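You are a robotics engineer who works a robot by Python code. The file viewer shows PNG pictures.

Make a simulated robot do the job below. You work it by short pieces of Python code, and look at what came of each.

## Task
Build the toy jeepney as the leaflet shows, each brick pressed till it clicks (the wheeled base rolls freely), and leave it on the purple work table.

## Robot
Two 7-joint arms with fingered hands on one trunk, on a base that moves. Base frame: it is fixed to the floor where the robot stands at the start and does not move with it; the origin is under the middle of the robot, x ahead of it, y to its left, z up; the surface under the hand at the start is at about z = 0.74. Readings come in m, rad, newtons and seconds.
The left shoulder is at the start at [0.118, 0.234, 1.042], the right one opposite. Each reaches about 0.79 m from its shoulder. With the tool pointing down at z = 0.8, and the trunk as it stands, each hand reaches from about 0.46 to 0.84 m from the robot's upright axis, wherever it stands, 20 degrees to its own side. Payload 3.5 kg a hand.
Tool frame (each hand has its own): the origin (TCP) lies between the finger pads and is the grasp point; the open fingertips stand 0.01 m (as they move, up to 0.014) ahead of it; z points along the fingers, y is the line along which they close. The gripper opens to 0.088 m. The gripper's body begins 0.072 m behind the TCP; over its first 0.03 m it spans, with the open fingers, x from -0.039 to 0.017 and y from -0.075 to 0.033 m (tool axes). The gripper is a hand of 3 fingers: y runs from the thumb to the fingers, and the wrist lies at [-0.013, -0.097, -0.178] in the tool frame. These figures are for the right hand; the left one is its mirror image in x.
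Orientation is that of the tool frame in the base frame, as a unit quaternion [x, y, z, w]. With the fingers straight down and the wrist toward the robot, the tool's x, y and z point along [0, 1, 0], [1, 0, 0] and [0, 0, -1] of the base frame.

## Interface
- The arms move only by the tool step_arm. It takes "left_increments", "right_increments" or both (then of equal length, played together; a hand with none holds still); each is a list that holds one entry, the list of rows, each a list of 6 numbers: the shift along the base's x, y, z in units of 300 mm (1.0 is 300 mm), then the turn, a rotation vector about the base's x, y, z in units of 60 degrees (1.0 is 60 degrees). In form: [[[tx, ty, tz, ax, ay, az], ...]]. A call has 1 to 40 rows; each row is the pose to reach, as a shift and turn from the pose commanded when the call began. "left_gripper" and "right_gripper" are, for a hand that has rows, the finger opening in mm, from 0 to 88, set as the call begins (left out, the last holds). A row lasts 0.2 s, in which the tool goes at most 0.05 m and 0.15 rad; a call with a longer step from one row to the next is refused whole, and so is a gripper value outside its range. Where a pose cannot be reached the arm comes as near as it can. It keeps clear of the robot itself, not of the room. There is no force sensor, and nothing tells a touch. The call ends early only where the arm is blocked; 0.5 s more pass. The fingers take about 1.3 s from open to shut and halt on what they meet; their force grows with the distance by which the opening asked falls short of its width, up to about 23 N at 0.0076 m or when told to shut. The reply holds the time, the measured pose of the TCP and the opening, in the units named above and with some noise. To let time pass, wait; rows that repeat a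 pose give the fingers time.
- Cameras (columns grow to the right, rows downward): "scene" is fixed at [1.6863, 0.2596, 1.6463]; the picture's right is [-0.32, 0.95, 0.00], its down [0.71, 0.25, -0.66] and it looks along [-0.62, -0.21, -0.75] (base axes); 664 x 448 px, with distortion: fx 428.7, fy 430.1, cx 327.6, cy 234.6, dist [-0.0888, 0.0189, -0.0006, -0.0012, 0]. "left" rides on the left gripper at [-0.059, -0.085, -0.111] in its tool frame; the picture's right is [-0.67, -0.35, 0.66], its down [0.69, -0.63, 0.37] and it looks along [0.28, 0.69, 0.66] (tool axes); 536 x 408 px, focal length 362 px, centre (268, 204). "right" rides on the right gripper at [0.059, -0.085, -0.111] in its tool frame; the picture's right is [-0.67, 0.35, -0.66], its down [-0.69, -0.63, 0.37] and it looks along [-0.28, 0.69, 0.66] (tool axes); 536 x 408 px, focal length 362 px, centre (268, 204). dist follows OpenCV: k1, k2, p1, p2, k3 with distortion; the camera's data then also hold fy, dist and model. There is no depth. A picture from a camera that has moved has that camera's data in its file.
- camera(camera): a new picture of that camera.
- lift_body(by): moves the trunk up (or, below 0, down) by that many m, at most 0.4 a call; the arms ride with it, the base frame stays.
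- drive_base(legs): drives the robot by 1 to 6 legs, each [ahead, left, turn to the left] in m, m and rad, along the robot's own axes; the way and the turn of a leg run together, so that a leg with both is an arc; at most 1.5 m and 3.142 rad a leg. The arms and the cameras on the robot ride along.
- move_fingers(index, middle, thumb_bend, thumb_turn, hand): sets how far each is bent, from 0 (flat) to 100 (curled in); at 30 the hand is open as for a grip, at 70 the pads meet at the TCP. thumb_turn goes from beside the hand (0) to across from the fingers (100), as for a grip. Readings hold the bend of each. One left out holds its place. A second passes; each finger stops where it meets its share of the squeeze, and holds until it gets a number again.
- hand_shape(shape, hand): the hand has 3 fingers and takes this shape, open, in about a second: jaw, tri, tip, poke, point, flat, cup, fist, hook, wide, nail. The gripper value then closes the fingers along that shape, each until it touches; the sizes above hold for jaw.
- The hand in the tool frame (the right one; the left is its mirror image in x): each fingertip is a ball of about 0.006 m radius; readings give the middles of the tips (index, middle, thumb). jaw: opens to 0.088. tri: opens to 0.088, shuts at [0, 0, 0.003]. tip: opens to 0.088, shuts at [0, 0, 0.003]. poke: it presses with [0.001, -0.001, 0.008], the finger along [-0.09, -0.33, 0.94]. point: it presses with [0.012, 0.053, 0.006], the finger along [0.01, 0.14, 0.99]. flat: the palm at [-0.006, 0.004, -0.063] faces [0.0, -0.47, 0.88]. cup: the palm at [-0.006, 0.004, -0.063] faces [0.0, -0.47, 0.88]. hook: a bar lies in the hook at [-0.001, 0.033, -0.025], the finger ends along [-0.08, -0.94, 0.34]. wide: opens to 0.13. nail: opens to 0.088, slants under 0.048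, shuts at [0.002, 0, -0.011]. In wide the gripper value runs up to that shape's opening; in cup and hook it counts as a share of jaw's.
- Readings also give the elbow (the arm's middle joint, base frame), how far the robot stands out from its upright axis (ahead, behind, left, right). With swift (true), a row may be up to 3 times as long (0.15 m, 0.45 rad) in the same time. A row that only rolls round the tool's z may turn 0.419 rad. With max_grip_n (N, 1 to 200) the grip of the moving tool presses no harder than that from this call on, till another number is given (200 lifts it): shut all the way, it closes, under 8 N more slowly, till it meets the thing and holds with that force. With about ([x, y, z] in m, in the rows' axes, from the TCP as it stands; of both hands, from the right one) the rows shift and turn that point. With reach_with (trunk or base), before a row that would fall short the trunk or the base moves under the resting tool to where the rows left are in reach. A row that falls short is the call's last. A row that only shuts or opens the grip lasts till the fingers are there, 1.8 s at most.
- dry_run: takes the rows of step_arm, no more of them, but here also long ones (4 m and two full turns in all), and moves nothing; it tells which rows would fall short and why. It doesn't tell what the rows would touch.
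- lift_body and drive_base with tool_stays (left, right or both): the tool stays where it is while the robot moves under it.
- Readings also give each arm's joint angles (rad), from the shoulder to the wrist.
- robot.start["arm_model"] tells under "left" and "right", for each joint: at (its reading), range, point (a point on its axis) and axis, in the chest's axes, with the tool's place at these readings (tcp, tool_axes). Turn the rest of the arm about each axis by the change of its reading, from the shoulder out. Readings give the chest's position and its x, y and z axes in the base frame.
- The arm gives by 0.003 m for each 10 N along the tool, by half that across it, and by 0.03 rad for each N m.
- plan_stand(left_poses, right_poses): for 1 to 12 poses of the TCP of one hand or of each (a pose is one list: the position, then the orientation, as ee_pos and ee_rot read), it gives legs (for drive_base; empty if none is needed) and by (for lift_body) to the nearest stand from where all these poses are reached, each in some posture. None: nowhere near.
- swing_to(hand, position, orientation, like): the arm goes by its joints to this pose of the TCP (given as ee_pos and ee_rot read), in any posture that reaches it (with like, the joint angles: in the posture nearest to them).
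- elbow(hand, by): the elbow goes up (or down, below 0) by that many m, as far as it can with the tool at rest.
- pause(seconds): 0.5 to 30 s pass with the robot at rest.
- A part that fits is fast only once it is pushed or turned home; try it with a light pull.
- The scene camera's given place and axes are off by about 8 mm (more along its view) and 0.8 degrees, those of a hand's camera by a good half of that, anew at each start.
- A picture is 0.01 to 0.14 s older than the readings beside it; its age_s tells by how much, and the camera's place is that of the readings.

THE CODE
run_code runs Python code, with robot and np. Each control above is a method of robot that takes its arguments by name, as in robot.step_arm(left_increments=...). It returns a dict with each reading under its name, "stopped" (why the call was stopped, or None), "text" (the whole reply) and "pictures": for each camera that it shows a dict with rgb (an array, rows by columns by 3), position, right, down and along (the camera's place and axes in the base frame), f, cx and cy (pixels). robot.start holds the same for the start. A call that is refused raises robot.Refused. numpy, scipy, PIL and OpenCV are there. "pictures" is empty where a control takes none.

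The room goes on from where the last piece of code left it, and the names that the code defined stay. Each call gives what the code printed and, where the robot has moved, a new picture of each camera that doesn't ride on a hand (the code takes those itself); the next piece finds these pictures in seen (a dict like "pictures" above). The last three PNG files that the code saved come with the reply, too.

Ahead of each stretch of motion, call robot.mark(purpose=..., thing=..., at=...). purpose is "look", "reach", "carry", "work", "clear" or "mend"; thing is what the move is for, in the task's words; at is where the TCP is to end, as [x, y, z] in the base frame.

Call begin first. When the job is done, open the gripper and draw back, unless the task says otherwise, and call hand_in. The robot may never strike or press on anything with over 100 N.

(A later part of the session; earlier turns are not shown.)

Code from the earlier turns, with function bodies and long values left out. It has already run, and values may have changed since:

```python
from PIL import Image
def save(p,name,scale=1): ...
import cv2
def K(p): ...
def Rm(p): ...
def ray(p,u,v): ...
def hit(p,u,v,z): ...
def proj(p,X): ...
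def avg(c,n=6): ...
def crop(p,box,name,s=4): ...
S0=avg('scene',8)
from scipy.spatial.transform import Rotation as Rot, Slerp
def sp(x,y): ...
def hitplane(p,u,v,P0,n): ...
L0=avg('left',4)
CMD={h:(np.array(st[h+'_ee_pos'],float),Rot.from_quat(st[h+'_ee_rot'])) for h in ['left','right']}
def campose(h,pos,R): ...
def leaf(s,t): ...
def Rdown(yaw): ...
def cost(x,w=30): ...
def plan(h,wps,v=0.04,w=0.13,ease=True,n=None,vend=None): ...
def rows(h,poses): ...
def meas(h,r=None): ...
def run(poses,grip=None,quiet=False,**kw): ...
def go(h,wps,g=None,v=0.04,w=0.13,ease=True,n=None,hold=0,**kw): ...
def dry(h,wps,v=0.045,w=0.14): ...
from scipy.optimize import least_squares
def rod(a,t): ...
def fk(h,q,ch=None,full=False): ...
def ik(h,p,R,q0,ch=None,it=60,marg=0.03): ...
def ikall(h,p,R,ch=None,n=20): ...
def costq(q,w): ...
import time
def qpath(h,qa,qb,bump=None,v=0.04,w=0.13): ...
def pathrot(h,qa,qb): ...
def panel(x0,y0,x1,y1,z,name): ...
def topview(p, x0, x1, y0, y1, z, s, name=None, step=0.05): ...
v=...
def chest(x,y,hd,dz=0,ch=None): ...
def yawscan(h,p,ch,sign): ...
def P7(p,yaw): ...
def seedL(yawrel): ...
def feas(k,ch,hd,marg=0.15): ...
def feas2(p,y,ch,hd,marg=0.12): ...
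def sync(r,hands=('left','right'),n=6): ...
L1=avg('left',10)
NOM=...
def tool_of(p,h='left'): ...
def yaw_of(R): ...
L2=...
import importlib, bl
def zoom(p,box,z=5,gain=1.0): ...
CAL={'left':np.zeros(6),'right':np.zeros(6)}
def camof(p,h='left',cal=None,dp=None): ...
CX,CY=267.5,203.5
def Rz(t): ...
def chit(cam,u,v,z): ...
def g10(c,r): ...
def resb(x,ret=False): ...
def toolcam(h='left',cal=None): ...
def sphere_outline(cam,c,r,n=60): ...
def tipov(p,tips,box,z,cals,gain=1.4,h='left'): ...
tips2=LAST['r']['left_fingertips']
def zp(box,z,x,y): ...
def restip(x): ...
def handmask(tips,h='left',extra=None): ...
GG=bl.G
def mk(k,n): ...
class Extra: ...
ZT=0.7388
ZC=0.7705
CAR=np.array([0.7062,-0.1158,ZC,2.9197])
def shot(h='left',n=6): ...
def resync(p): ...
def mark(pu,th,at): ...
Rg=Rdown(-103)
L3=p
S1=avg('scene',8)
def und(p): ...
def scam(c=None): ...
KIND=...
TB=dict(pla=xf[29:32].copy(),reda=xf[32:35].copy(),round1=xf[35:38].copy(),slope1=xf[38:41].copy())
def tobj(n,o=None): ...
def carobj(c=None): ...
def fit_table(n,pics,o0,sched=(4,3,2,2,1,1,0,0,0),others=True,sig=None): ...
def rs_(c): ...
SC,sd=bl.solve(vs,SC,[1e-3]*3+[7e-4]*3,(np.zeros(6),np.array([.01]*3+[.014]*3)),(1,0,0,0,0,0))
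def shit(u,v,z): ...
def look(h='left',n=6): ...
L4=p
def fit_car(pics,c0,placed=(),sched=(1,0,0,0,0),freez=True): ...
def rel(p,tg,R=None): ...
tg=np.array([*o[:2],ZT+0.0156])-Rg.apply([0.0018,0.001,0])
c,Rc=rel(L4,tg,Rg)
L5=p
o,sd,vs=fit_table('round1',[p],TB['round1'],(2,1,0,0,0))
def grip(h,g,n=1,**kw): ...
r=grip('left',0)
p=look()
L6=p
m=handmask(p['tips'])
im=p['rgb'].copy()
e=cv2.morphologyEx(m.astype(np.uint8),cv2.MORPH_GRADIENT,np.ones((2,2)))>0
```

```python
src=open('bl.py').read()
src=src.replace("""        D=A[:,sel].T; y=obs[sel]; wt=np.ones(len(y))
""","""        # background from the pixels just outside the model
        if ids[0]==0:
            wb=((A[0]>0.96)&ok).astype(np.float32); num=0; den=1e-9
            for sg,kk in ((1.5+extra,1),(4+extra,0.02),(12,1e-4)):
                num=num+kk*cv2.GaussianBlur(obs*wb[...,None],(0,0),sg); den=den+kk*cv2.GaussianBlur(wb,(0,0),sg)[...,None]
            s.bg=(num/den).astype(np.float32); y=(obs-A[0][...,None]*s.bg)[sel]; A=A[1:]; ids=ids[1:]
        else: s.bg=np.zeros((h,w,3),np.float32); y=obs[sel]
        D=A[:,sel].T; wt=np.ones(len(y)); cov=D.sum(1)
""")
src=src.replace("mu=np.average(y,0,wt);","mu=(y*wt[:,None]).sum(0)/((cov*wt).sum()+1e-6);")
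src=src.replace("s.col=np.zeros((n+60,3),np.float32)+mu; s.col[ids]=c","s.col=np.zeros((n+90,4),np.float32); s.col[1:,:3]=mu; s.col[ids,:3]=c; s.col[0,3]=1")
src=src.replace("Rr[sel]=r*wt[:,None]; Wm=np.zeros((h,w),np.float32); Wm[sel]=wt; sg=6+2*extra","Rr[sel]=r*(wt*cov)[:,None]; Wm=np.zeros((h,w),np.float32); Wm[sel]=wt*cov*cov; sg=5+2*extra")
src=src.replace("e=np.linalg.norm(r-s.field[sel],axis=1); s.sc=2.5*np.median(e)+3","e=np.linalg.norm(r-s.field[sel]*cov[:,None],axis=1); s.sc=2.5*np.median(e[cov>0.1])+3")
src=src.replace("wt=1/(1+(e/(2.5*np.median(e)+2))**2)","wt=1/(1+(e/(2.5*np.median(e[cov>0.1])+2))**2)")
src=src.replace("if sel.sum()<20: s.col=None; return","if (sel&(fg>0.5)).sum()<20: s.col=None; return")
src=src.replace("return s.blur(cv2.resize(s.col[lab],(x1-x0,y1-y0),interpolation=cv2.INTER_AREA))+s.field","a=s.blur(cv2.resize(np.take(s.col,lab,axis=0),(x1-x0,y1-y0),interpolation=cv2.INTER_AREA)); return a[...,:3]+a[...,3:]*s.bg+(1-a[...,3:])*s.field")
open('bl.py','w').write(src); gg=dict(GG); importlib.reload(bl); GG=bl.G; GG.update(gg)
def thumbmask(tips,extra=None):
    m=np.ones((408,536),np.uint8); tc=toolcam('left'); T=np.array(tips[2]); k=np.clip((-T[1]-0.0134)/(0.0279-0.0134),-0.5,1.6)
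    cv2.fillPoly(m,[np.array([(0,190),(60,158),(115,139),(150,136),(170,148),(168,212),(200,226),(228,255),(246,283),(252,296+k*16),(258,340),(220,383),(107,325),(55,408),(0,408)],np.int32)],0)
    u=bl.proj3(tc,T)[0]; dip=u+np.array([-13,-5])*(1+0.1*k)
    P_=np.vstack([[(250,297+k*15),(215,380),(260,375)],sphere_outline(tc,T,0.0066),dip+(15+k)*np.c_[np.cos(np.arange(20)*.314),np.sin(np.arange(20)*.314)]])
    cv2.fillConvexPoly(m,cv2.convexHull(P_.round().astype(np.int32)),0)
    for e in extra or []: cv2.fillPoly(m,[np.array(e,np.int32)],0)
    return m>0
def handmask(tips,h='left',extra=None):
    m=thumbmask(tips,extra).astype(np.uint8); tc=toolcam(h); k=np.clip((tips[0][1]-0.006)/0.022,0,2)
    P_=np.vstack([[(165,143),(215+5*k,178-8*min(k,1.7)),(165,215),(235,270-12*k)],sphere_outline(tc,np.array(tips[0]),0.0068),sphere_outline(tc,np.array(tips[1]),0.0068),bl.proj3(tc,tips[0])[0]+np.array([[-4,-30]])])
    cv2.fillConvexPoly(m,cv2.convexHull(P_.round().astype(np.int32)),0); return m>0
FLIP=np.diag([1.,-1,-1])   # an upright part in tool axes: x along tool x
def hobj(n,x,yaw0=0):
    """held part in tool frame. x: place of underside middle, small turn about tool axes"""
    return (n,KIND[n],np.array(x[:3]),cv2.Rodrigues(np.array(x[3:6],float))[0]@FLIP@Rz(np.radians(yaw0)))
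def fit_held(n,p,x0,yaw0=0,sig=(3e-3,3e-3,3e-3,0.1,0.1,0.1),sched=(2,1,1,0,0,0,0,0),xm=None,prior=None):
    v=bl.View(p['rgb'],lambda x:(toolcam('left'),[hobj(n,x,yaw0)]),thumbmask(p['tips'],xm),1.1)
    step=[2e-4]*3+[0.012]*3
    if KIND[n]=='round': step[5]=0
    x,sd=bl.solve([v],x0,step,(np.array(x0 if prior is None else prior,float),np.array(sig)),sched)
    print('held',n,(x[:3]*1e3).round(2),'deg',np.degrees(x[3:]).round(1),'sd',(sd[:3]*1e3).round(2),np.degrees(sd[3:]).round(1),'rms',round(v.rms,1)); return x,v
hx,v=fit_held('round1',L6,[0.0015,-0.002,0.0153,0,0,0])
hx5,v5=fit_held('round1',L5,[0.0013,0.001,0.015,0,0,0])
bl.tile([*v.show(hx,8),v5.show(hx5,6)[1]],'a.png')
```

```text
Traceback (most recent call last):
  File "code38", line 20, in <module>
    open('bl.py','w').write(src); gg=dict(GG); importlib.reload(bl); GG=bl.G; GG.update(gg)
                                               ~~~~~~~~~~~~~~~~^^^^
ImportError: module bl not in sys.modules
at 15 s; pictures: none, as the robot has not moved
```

```python
import types
def loadlib():
    global bl,GG
    gg=dict(GG); m=types.ModuleType('bl'); exec(open('bl.py').read(),m.__dict__); bl=m; GG=bl.G; GG.update(gg)
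loadlib()
def thumbmask(tips,extra=None):
    m=np.ones((408,536),np.uint8); tc=toolcam('left'); T=np.array(tips[2]); k=np.clip((-T[1]-0.0134)/(0.0279-0.0134),-0.5,1.6)
    cv2.fillPoly(m,[np.array([(0,190),(60,158),(115,139),(150,136),(170,148),(168,212),(200,226),(228,255),(246,283),(252,296+k*16),(258,340),(220,383),(107,325),(55,408),(0,408)],np.int32)],0)
    u=bl.proj3(tc,T)[0]; dip=u+np.array([-13,-5])*(1+0.1*k)
    P_=np.vstack([[(250,297+k*15),(215,380),(260,375)],sphere_outline(tc,T,0.0066),dip+(15+k)*np.c_[np.cos(np.arange(20)*.314),np.sin(np.arange(20)*.314)]])
    cv2.fillConvexPoly(m,cv2.convexHull(P_.round().astype(np.int32)),0)
    for e in extra or []: cv2.fillPoly(m,[np.array(e,np.int32)],0)
    return m>0
def handmask(tips,h='left',extra=None):
    m=thumbmask(tips,extra).astype(np.uint8); tc=toolcam(h); k=np.clip((tips[0][1]-0.006)/0.022,0,2)
    P_=np.vstack([[(165,143),(215+5*k,178-8*min(k,1.7)),(165,215),(235,270-12*k)],sphere_outline(tc,np.array(tips[0]),0.0068),sphere_outline(tc,np.array(tips[1]),0.0068),bl.proj3(tc,tips[0])[0]+np.array([[-4,-30]])])
    cv2.fillConvexPoly(m,cv2.convexHull(P_.round().astype(np.int32)),0); return m>0
FLIP=np.diag([1.,-1,-1])   # an upright part in tool axes: x along tool x
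def hobj(n,x,yaw0=0):
    return (n,KIND[n],np.array(x[:3]),cv2.Rodrigues(np.array(x[3:6],float))[0]@FLIP@Rz(np.radians(yaw0)))
def fit_held(n,p,x0,yaw0=0,sig=(3e-3,3e-3,3e-3,0.1,0.1,0.1),sched=(2,1,1,0,0,0,0,0),xm=None,prior=None):
    v=bl.View(p['rgb'],lambda x:(toolcam('left'),[hobj(n,x,yaw0)]),thumbmask(p['tips'],xm),1.1)
    step=[2e-4]*3+[0.012]*3
    if KIND[n]=='round': step[5]=0
    x,sd=bl.solve([v],x0,step,(np.array(x0 if prior is None else prior,float),np.array(sig)),sched)
    print('held',n,(x[:3]*1e3).round(2),'deg',np.degrees(x[3:]).round(1),'sd',(sd[:3]*1e3).round(2),np.degrees(sd[3:]).round(1),'rms',round(v.rms,1)); return x,v
hx,v=fit_held('round1',L6,[0.0015,-0.002,0.0153,0,0,0])
hx5,v5=fit_held('round1',L5,[0.0013,0.001,0.015,0,0,0])
def mov(p):
    im=p['rgb'].copy()
    for m in (handmask(p['tips']),thumbmask(p['tips'])): im[cv2.morphologyEx(m.astype(np.uint8),cv2.MORPH_GRADIENT,np.ones((2,2)))>0]=(255,0,255)
    return zoom(dict(rgb=im),(140,120,400,400),2)
bl.tile([*v.show(hx,6),v5.show(hx5,6)[1],mov(L6),mov(L5)],'a.png')
```

```text
held round1 [ 3.91  0.63 17.44] deg [1.4 1.1 0. ] sd [0.25 0.35 0.46] [0.5 0.4 0. ] rms 17.8
held round1 [ 2.35  2.21 16.41] deg [-1.  1.  0.] sd [0.2  0.27 0.36] [0.5 0.4 0. ] rms 20.4
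at 15 s; pictures: a.png
```

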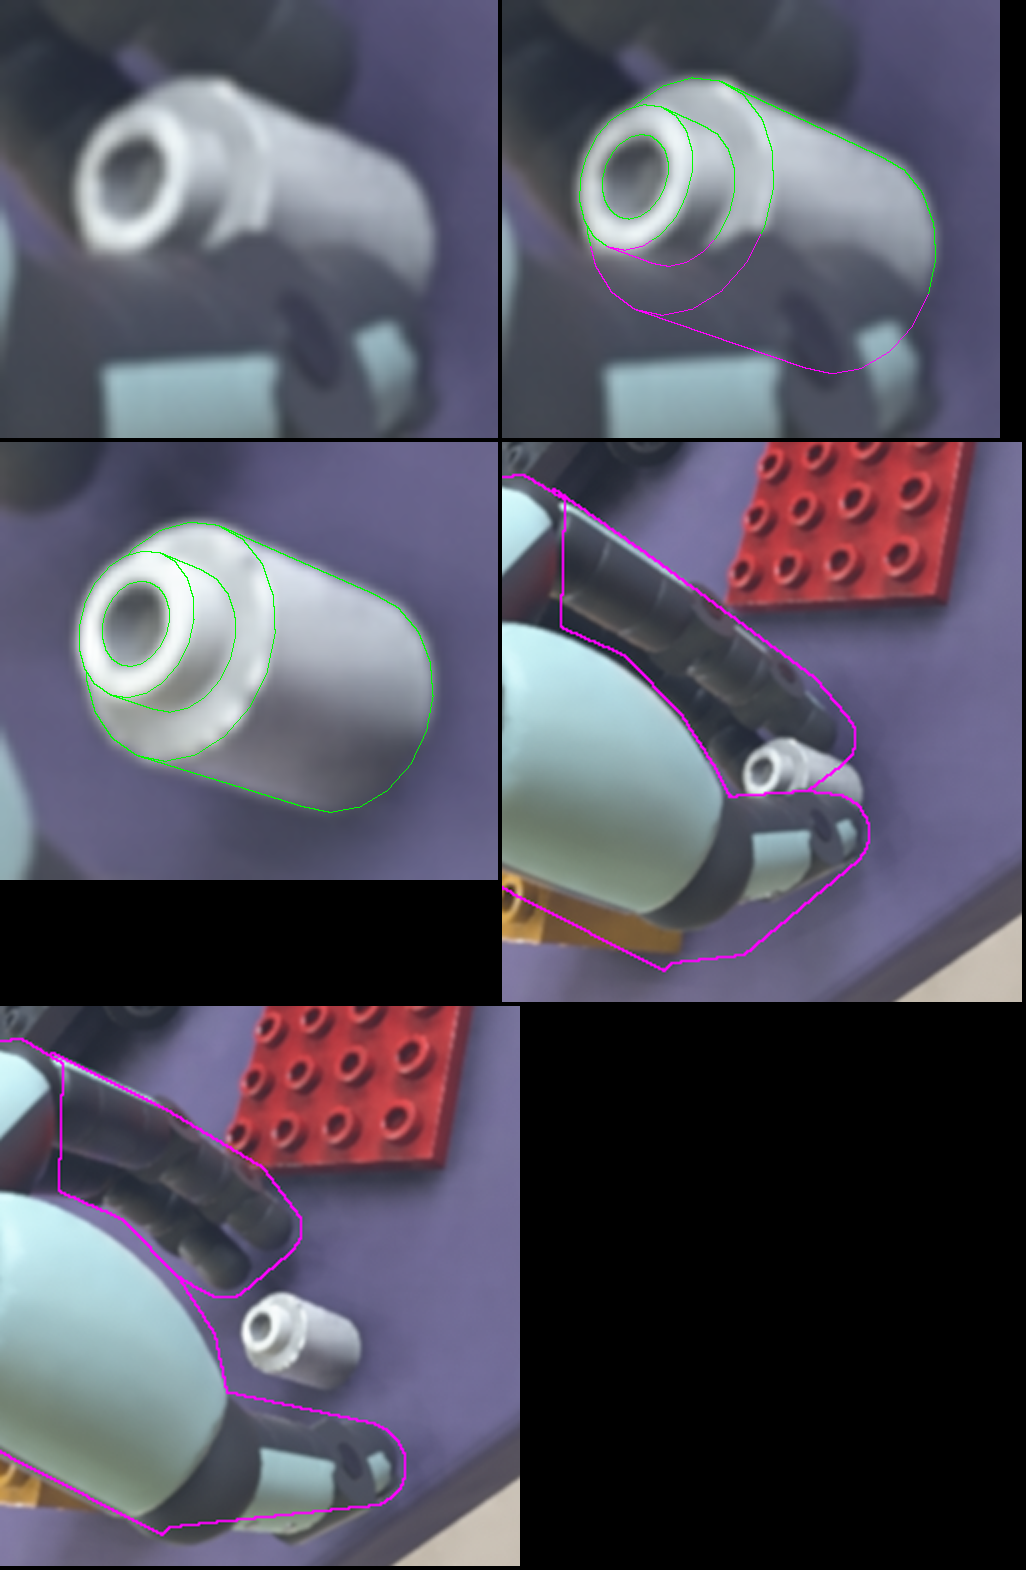

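```python
def thumbmask(tips,extra=None):
    m=np.ones((408,536),np.uint8); tc=toolcam('left'); T=np.array(tips[2]); k=np.clip((-T[1]-0.0134)/(0.0279-0.0134),-0.5,2.6); k1=min(k,1.0); k2=max(k-1,0)
    cv2.fillPoly(m,[np.array([(0,190),(60,158),(115,139),(150,136),(170,148),(168,212),(200,226),(228,252),(246,280),(254,296+k1*16),(258,340),(207,358+19*k1),(107,325),(55,408),(0,408)],np.int32)],0)
    u=bl.proj3(tc,T)[0]; dip=u+np.array([-13,-4])*(1+0.2*k)
    P_=np.vstack([[(250,297+k1*15),(207,358+19*k1),(235,367+24*k1+10*k2),(280,353+37*k1+25*k2)],sphere_outline(tc,T,0.0068),dip+(16+k)*np.c_[np.cos(np.arange(20)*.314),np.sin(np.arange(20)*.314)]])
    cv2.fillConvexPoly(m,cv2.convexHull(P_.round().astype(np.int32)),0)
    for e in extra or []: cv2.fillPoly(m,[np.array(e,np.int32)],0)
    return m>0
def fit_tz(n,p,sched=(1,0,0,0,0)):
    cam=camof(p); v=bl.View(p['rgb'],lambda x:(cam,[(n,KIND[n],np.array([x[0],x[1],x[3]]),Rz(x[2]))]),handmask(p['tips']),1.1)
    o,sd=bl.solve([v],[*TB[n],ZT],[3e-4,3e-4,0.01,3e-4],None,sched); return o,sd
for nm,p_ in (('L2',L2),('L3',L3),('L4',L4),('L5',L5),('L6',L6)):
    o,sd=fit_tz('pla',p_); print(nm,(o*1e3).round(2),(sd*1e3).round(2))
```

```text
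L2 [634.35  30.46 550.36 738.93] [0.03 0.06 1.16 0.16]
L3 [635.42  29.35 552.45 738.87] [0.02 0.03 0.78 0.07]
L4 [634.37  29.43 552.43 736.78] [0.05 0.17 1.71 0.22]
L5 [634.6   28.44 553.79 737.67] [0.04 0.14 1.41 0.13]
L6 [634.55  28.52 554.4  737.72] [0.04 0.14 1.39 0.13]
at 15 s; pictures: none, as the robot has not moved
```

```python
def calib(pics,objs,extra=None,iters=5):
    """pics: list of (picture,[object names]); objs: dict name->(x,y,yaw)"""
    on=list(objs); no=len(on); x=np.r_[CAL['left'],ZT,ZC-ZT,np.concatenate([objs[n] for n in on]),np.zeros(6*len(pics))]; b=8+3*no
    vs=[];deps=[]
    for vi,(p,ns) in enumerate(pics):
        for n in ns:
            i=on.index(n)
            def scene(x,p=p,n=n,i=i,vi=vi):
                o=x[8+3*i:11+3*i]; return camof(p,'left',x[:6],x[b+6*vi:b+6*vi+6]),[(n,KIND[n],np.array([o[0],o[1],x[6]+(x[7] if n=='car' else 0)]),Rz(o[2]))]
            vs.append(bl.View(p['rgb'],scene,handmask(p['tips']),1.1)); deps.append(set(range(8))|set(range(8+3*i,11+3*i))|set(range(b+6*vi,b+6*vi+6)))
    return x,vs,deps,b,on
# per-picture camera pose against a fixed set of parts first (cheap), then a small least squares
world=dict(car=CAR[[0,1,3]],pla=TB['pla'],slope1=TB['slope1'],reda=TB['reda'],plb=TB['plb'],green=TB['green'],brown=TB['brown'],bplate=TB['bplate'])
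pics=[(L0,['pla','reda']),(L1,['car','pla','reda','plb','green','brown']),(L2,['car','pla','slope1','bplate']),(L3,['car','pla','slope1']),(L4,['car','pla','slope1','bplate']),(L5,['car','pla'])]
x,vs,deps,b,on=calib(pics,world)
stp=np.r_[np.zeros(7),3e-4,np.tile([3e-4,3e-4,0.006],len(on)),np.tile([3e-4]*3+[1e-3]*3,len(pics))]
sig=np.r_[np.ones(b),np.tile([2e-3]*3+[4e-3]*3,len(pics))]
t0=time.time(); xc,sd=bl.solve(vs,x,stp,(x,sig),(1,0,0,0),False,deps); print(time.time()-t0,xc[7]); print(xc[b:].reshape(-1,6)*1e3)
TRUE=[camof(p,'left',xc[:6],xc[b+6*i:b+6*i+6]) for i,(p,_) in enumerate(pics)]
hxz,v=fit_held('round1',L6,[0.0034,-0.0001,0.0164,0,0,0],sig=(3e-3,3e-3,1e-4,.1,.1,.1))
tc0=toolcam(); cen=tc0[1]@(hxz[:3]+cv2.Rodrigues(hxz[3:])[0]@np.array([0,0,-0.0125])-tc0[0])   # brick axis at tip height, camera axes
def rcal(y):
    out=[]; Rw=cv2.Rodrigues(np.array([0,0,y[9]]))[0]
    for (p,_),t in zip(pics,TRUE):
        c=camof(p,'left',y[:6]); out+=[(Rw@(t[0]-[0.65,0,0])+[0.65,0,0]+y[6:9]-c[0])/1e-3,cv2.Rodrigues(Rw@t[1].T@c[1])[0].ravel()/2e-3]
    tc=toolcam('left',y[:6]); X=tc[1].T@cen+tc[0]
    out+=[restip(np.r_[y[:6],CAL['right']])[:8]/1.0,[(X[0]-0.0015)/4e-4,(X[1]+0.0018)/1e-3],y[:6]/np.array([.005]*3+[.01]*3)]
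    return np.concatenate(out)
s=least_squares(rcal,np.r_[CAL['left'],0,0,0,0],x_scale=1e-3); print(s.x*1e3,np.sqrt(np.diag(np.linalg.inv(s.jac.T@s.jac)))*1e3); print(s.fun.round(1))
```

```text
17.207544326782227 0.03184469221450825
[[ 0.5717 -0.7247  0.3703  2.6807 -1.1144 -2.429 ]
 [-0.4108 -0.5778 -0.4737  0.1343 -0.6057 -1.2412]
 [ 0.3184 -0.3208  0.0569 -6.1483 -0.2238 -0.1013]
 [-0.8111  0.39    0.3931 -5.4455 -4.4404 -0.5255]
 [ 0.3092  0.2736  1.6644 -3.5207 -0.7853 -1.4205]
 [ 0.049   1.0186  0.9323 -4.2609 -4.4037 -0.5471]]
held round1 [ 3.49 -0.08 16.42] deg [1.2 1.5 0. ] sd [0.13 0.23 0.1 ] [0.6 0.4 0. ] rms 18.0
[  0.6111   6.05    -3.1969  -3.6152 -13.7402  -4.9391  -0.709    0.5333   0.8178   6.0289] [0.4801 0.4468 0.5477 0.8121 0.8056 3.5514 0.4852 0.5103 0.6836 3.5479]
[-0.1  0.3  0.  -0.1  0.9 -0.7  0.9  0.6 -0.6 -0.6  1.6 -0.1  0.6 -0.7 -0.6 -1.3  0.9  0.5 -0.9 -0.1 -0.3 -1.  -1.1  0.3  0.1 -0.4  1.2 -0.   0.7
 -0.2 -0.6  0.4  0.3 -0.4 -1.1  0.3  0.9  2.1  1.5 -0.1 -0.8 -0.1 -2.1 -0.9  1.3  0.7  0.1  1.2 -0.6 -0.4 -1.4 -0.5]
at 15 s; pictures: none, as the robot has not moved
```

```python
y=s.x; CAL['left']=y[:6].copy(); Rw=Rz(y[9])
def TW(P_): return Rw@(np.array(P_)-[0.65,0,0])+[0.65,0,0]+y[6:9]
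for i,n in enumerate(on):
    if n!='car': TB[n]=xc[8+3*i:11+3*i].copy()
for n in TB: TB[n]=np.r_[TW([*TB[n][:2],ZT])[:2],TB[n][2]+y[9]]
ZT=ZT+y[8]; ZC=ZT+0.0319
CAR=np.r_[TW([*xc[8:10],0])[:2],ZC,xc[10]+y[9]]; print(ZT,CAR)
sc0=scam(); SC=np.r_[TW(sc0[0])-S0['position'],cv2.Rodrigues(Rw@cv2.Rodrigues(SC[3:])[0])[0].ravel()]
o,_=fit_tz('pla',L6); zb=L6['pos'][2]-o[3]; print('table below tcp',zb)
hx,v=fit_held('round1',L6,[0.0015,-0.0015,zb,0,0,0],sig=(3e-3,3e-3,2e-4,.1,.1,.1))
# seats in the car frame: x, y, z, yaw(deg)
H_=0.0192
SEAT=dict(round1=(0.072,0.024,0,0),round2=(0.072,-0.024,0,0),slope1=(0.048,0.024,0,0),slope2=(0.048,-0.024,0,0),grey=(0.056,0,0,0),blue=(0.024,0,0,90),reda=(-0.032,0.024,0,0),redb=(-0.032,-0.024,0,0),
 bplate=(0.056,0,H_,0),tile=(0.072,0,H_*4/3,90),screen=(0.024,0,H_,90),pla=(-0.048,0,3*H_,0),plb=(0.016,0,3*H_,0),green=(-0.032,0,H_*10/3,0),brown=(-0.032,0,H_*13/3,0),white=(0.024,0,H_*10/3,90))
PLACED=[]
def seatobj(n,c=None,d=None):
    c=CAR if c is None else c; s_=SEAT[n]; Rc=Rz(c[3])
    if len(c)>4: Rc=Rc@cv2.Rodrigues(np.array([c[4],c[5],0.]))[0]
    if d is None: d=np.zeros(6)
    return (n,KIND[n],np.array(c[:3])+Rc@(np.array(s_[:3])+d[:3]),Rc@cv2.Rodrigues(np.array(d[3:6],float))[0]@Rz(np.radians(s_[3])))
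def tool_for(n,hx,yaw0,c=None,up=0,flip=False,level=True):
    """tool pose that puts the held part on its seat"""
    _,_,ps,Rs=seatobj(n,c); _,_,ph,Rh=hobj(n,hx,yaw0)
    if flip: Rs=Rs@Rz(np.pi)
    Rt=Rs@Rh.T
    return ps+[0,0,up]-Rt@ph,Rot.from_matrix(Rt)
hx1=hx.copy(); hx1[3:]*=0.5
pt,Rt=tool_for('round1',hx1,180,up=0.015); print(pt,yaw_of(Rt),Rt.apply([0,0,1]))
c0=CMD['left'][0]
wps=[(c0+[0,-0.004,0.04],None),([0.67,0.0,0.825],Rt),(pt+[0.003,0.012,0.016],Rt),(pt,Rt)]
d=dry('left',wps)
if 'every row' in d['text']:
    mark('carry','white round brick',pt-[0,0,0.015])
    r=go('left',wps,v=0.04,quiet=True,hold=1); p=look(); L7=p; print(r['left_fingertips']); save(p,'a.png',2)
```

```text
0.7396177887475106 [ 0.7061 -0.1158  0.7715  2.9257]
table below tcp 0.014926210863808631
held round1 [ 2.35 -1.37 14.97] deg [0.9 1.8 0. ] sd [0.16 0.25 0.18] [0.6 0.4 0. ] rms 17.9
[ 0.6282 -0.1246  0.8015] -102.36736308499691 [-0.0169 -0.0046 -0.9998]
6 every row is in reach
left fingertips at the last pose, as now bent (base frame): [[0.618, -0.128, 0.799], [0.633, -0.132, 0.8], [0.629, -0.109, 0.8]]
true [ 0.626  -0.1244  0.8037] yaw -102.23 off mm [-2.22  0.22  2.14] deg [0.12 0.02 0.14]
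[[-0.0042, -0.003, 0.0012], [0.011, 0.0013, 0.002], [0.0024, 0.0025, 0.0002]]
at 18 s; pictures: scene, a.png
```

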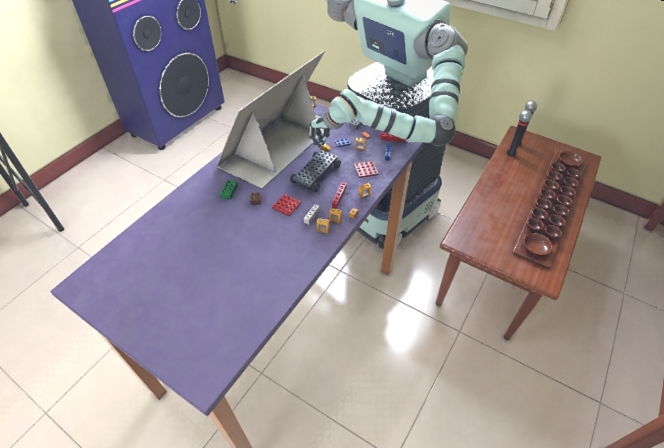

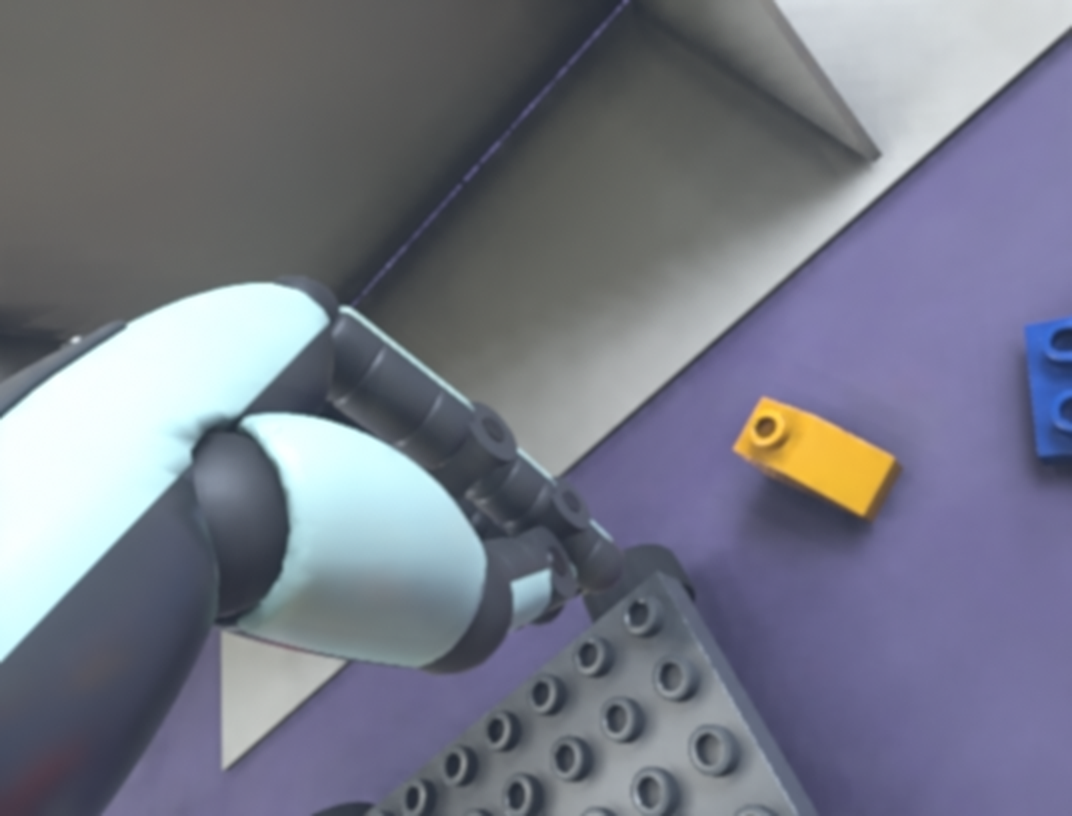

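```python
S2=avg('scene',10)
d=np.abs(S2['rgb'].astype(int)-S0['rgb'].astype(int)).sum(2)
bl.tile([zoom(S2,(200,90,440,260),4),zoom(dict(rgb=np.repeat(np.clip(d*2,0,255)[...,None],3,2).astype(np.uint8)),(0,0,664,448),1.4)],'a.png',W=1000)
```

```text
at 18 s; pictures: a.png
```

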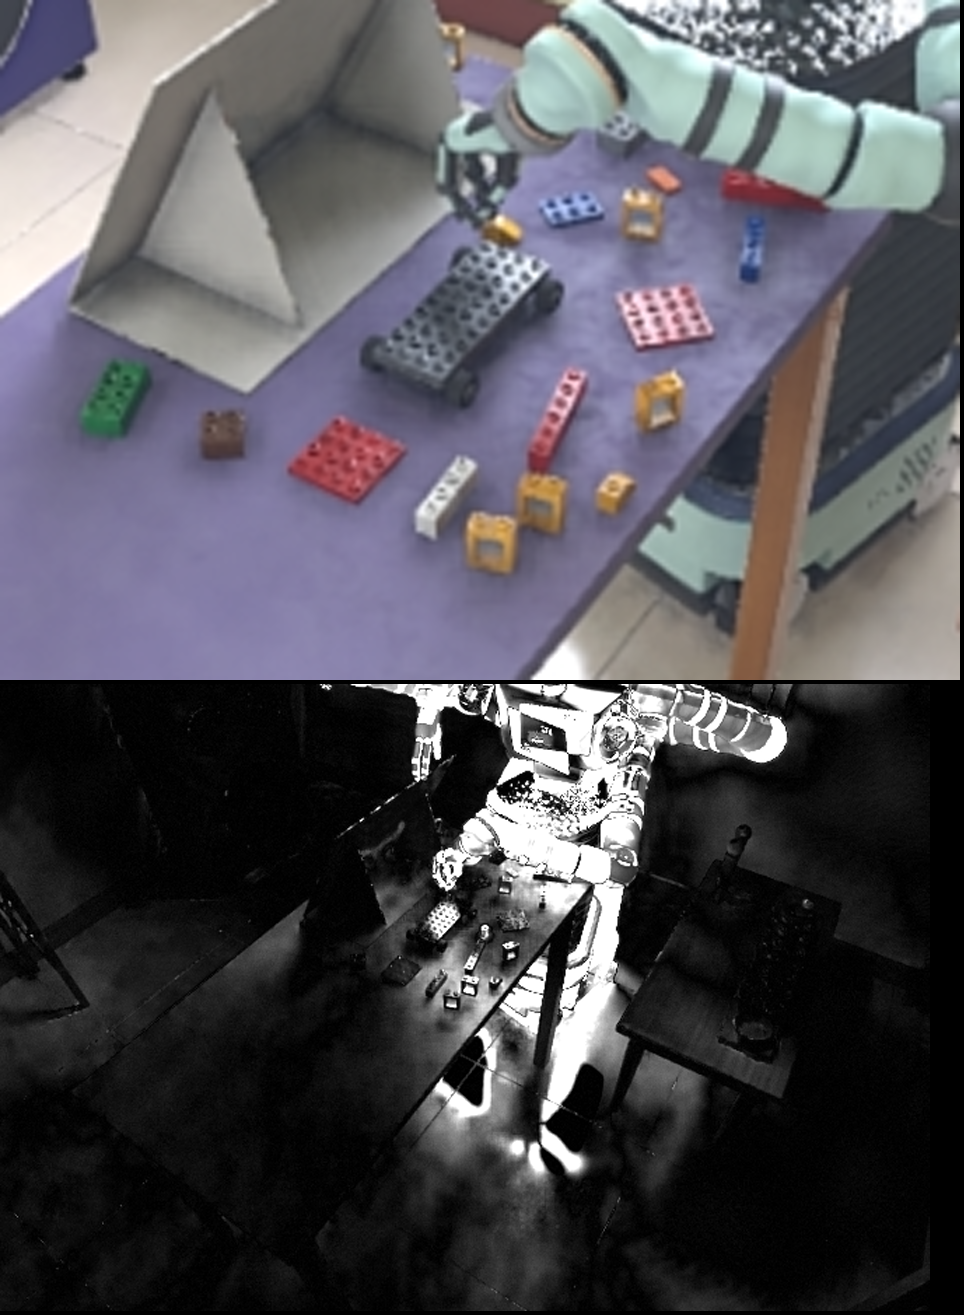

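```python
S2=avg('scene',25)
g2=S2['rgb'].astype(np.float32); g1=S1['rgb'].astype(np.float32)
dd=(g2-g1).mean(2); hp=cv2.GaussianBlur(dd,(0,0),0.8)-cv2.GaussianBlur(dd,(0,0),4)
Image.fromarray(cv2.resize(np.clip(128+hp*10,0,255).astype(np.uint8),None,fx=2,fy=2,interpolation=cv2.INTER_CUBIC)).save('a.png')
save(S2,'b.png',2.2)
R1=avg('right',4); save(R1,'c.png',1.5)
```

```text
at 18 s; pictures: a.png, b.png, c.png
```

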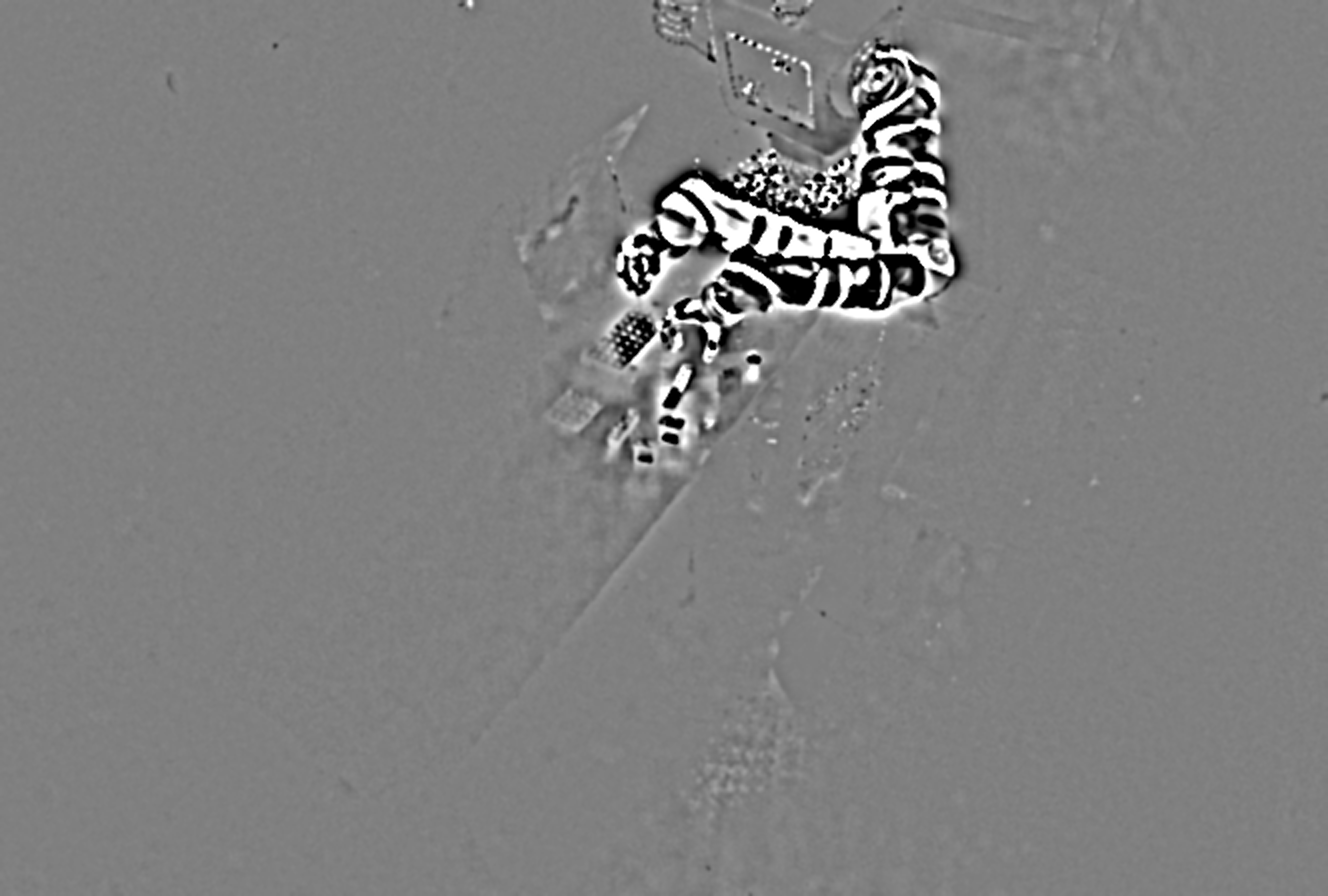

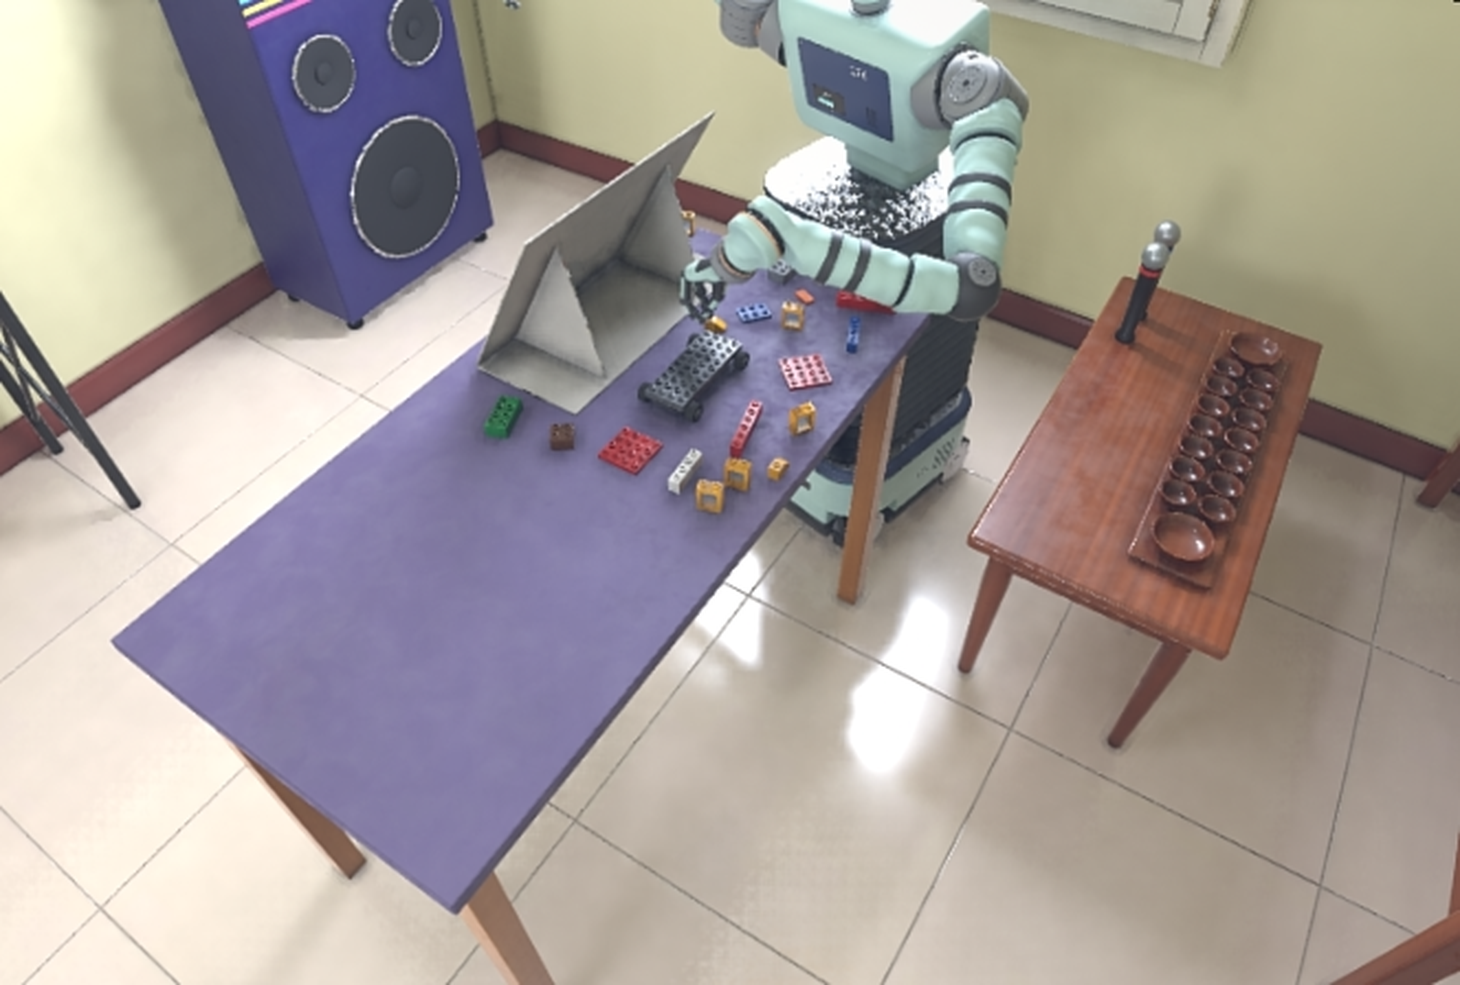

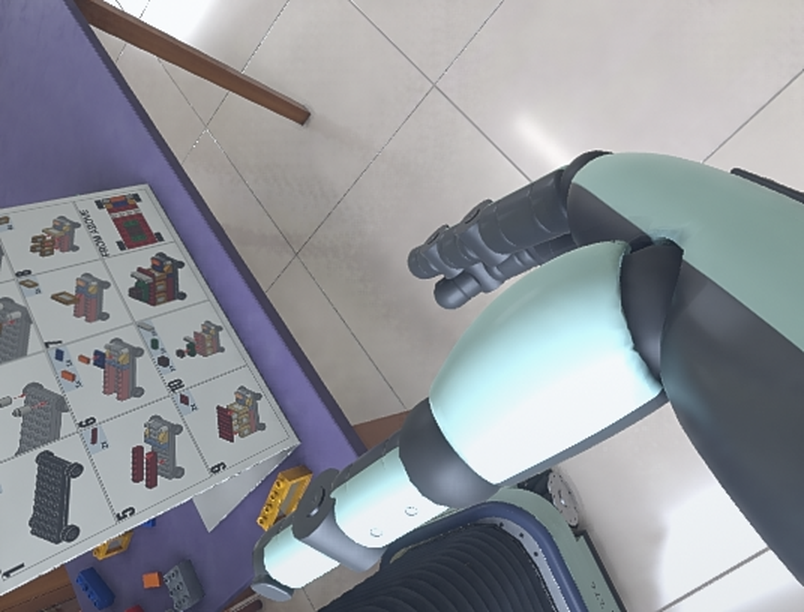

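```python
L7b=avg('left',12)
bl.tile([zoom(S2,(285,95,365,165),9,1.2),zoom(S0,(285,95,365,165),9,1.2),zoom(S2,(215,95,315,190),6,1.3),zoom(L7b,(140,180,330,400),3,1.6)],'a.png')
bl.tile([zoom(R1,(0,270,260,408),5,1.3)],'b.png')
```

```text
at 18 s; pictures: a.png, b.png
```

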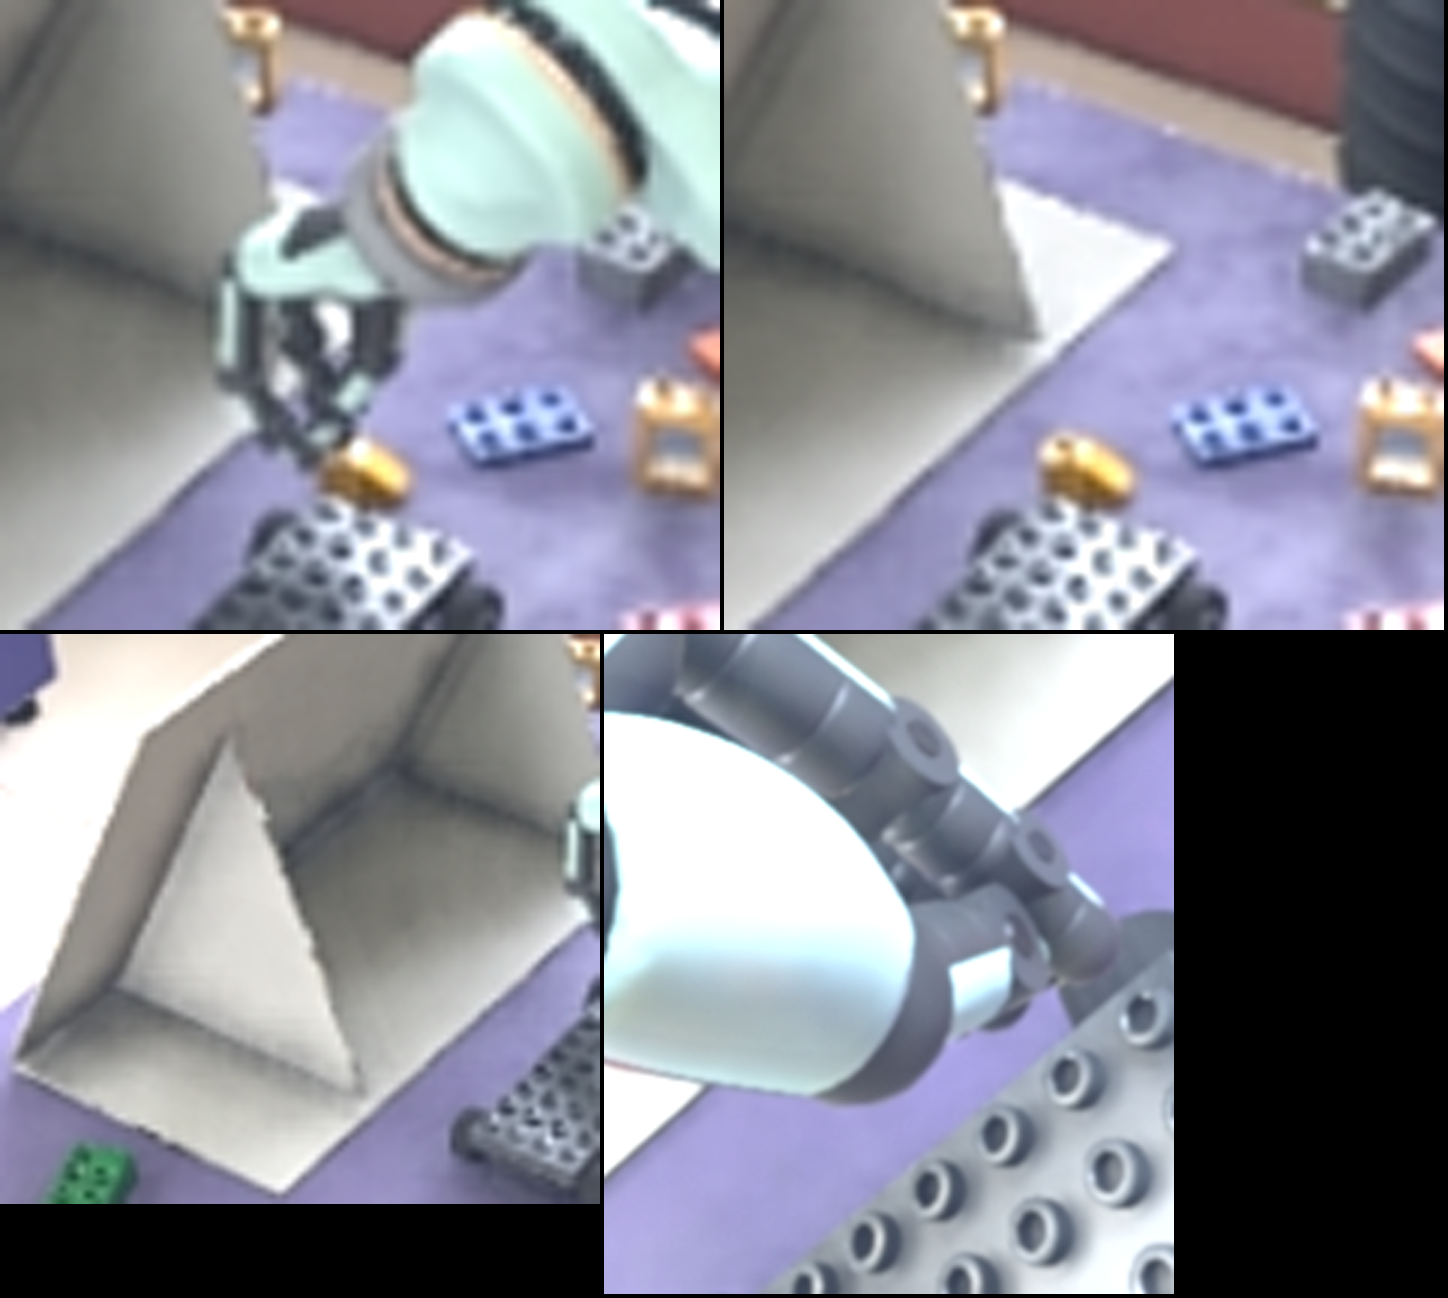

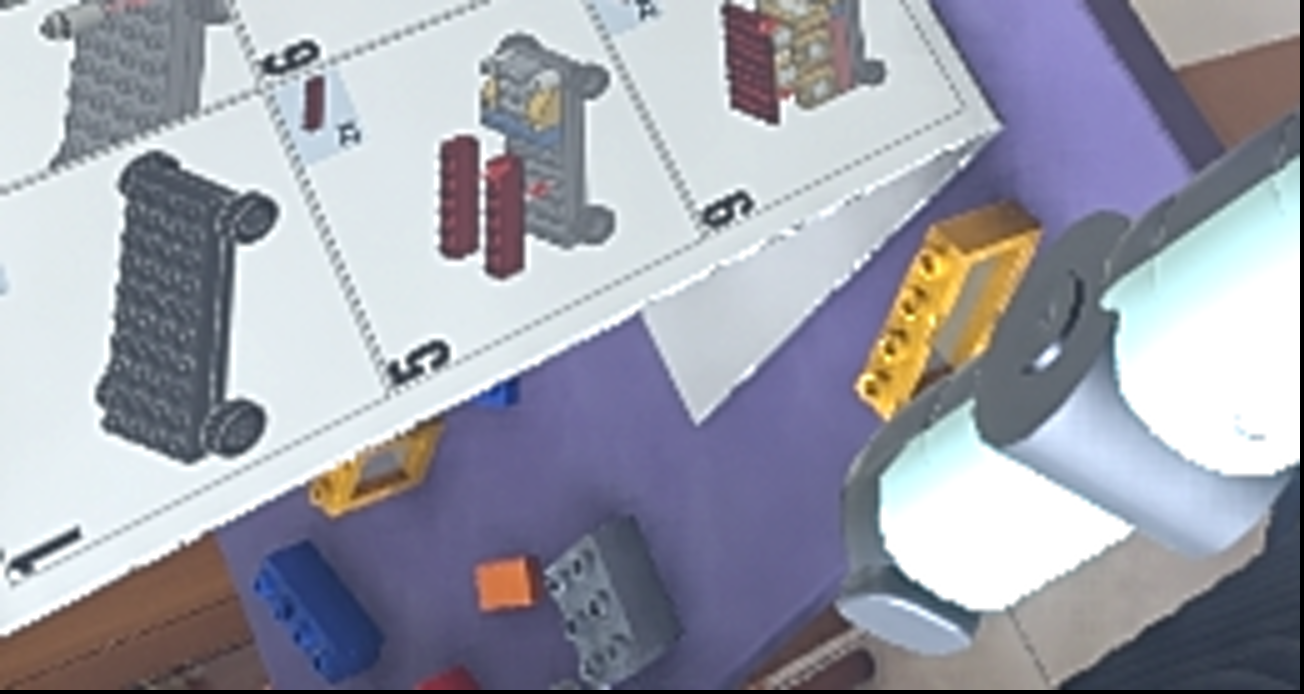

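```python
def camat(pos,R,h='left'):
    Rt=R.as_matrix(); cal=CAL[h]; return (np.array(pos)+Rt@(NOM[h][0]+cal[:3]),(Rt@cv2.Rodrigues(cal[3:6])[0]@NOM[h][1]).T,361.7,CX,CY)
# strut foot corners
fA=shit(*sp(450,790),ZT+0.002); fB=shit(*sp(207,688),ZT+0.002); fC=shit(*sp(375,548),ZT+0.002); print(fA,fB,fC)
m44=handmask(tips2)
for pos,yw in (([0.63,-0.08,0.83],-75),([0.62,-0.06,0.83],-80),([0.60,-0.04,0.83],-80),([0.62,-0.10,0.82],-60)):
    uv=bl.proj3(camat(pos,Rdown(yw)),np.array([fA,fB,fC,(fA+fB)/2])); print(pos,yw,uv.round(0).tolist(),[bool(m44[int(np.clip(v,0,407)),int(np.clip(u,0,535))]) for u,v in uv])
```

```text
[ 0.7351 -0.2447  0.7416] [ 0.6977 -0.4105  0.7416] [ 0.5473 -0.3763  0.7416]
[0.63, -0.08, 0.83] -75 [[227.0, 192.0], [236.0, 70.0], [351.0, -13.0], [232.0, 125.0]] [False, True, True, True]
[0.62, -0.06, 0.83] -80 [[208.0, 198.0], [213.0, 86.0], [313.0, 4.0], [211.0, 136.0]] [False, True, True, True]
[0.6, -0.04, 0.83] -80 [[194.0, 195.0], [201.0, 88.0], [293.0, 11.0], [198.0, 136.0]] [False, True, True, True]
[0.62, -0.1, 0.82] -60 [[242.0, 166.0], [279.0, 25.0], [427.0, -54.0], [262.0, 90.0]] [True, True, True, True]
at 18 s; pictures: none, as the robot has not moved
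```

```python
mark('mend','white round brick',[0.62,-0.06,0.83])
r=go('left',[([0.62,-0.06,0.83],Rdown(-80))],g=44,quiet=True); p=look(); L8=p; save(p,'a.png',2)
```

```text
true [ 0.6192 -0.0594  0.8315] yaw -79.90 off mm [-0.85  0.55  1.52] deg [0.09 0.13 0.1 ]
at 19 s; pictures: scene, a.png
```

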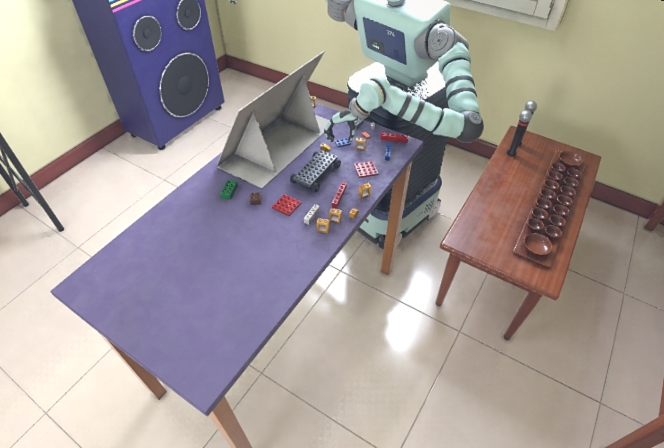

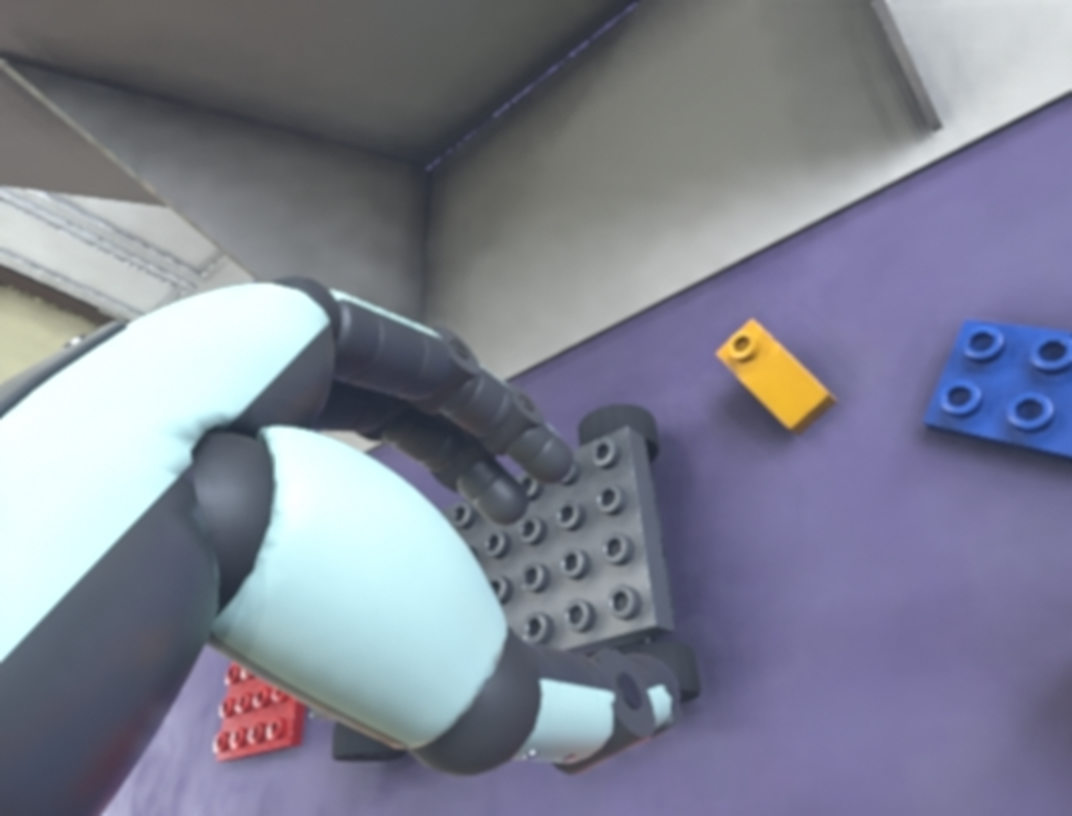

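```python
S3=avg('scene',25)
bl.tile([zoom(S3,(270,95,430,245),6,1.15),zoom(S3,(283,145,345,200),8,2.0),zoom(S0,(283,145,345,200),8,2.0),zoom(S3,(345,180,455,290),4)],'a.png')
R2=avg('right',12); save(R2,'b.png',2)
```

```text
at 19 s; pictures: a.png, b.png
```

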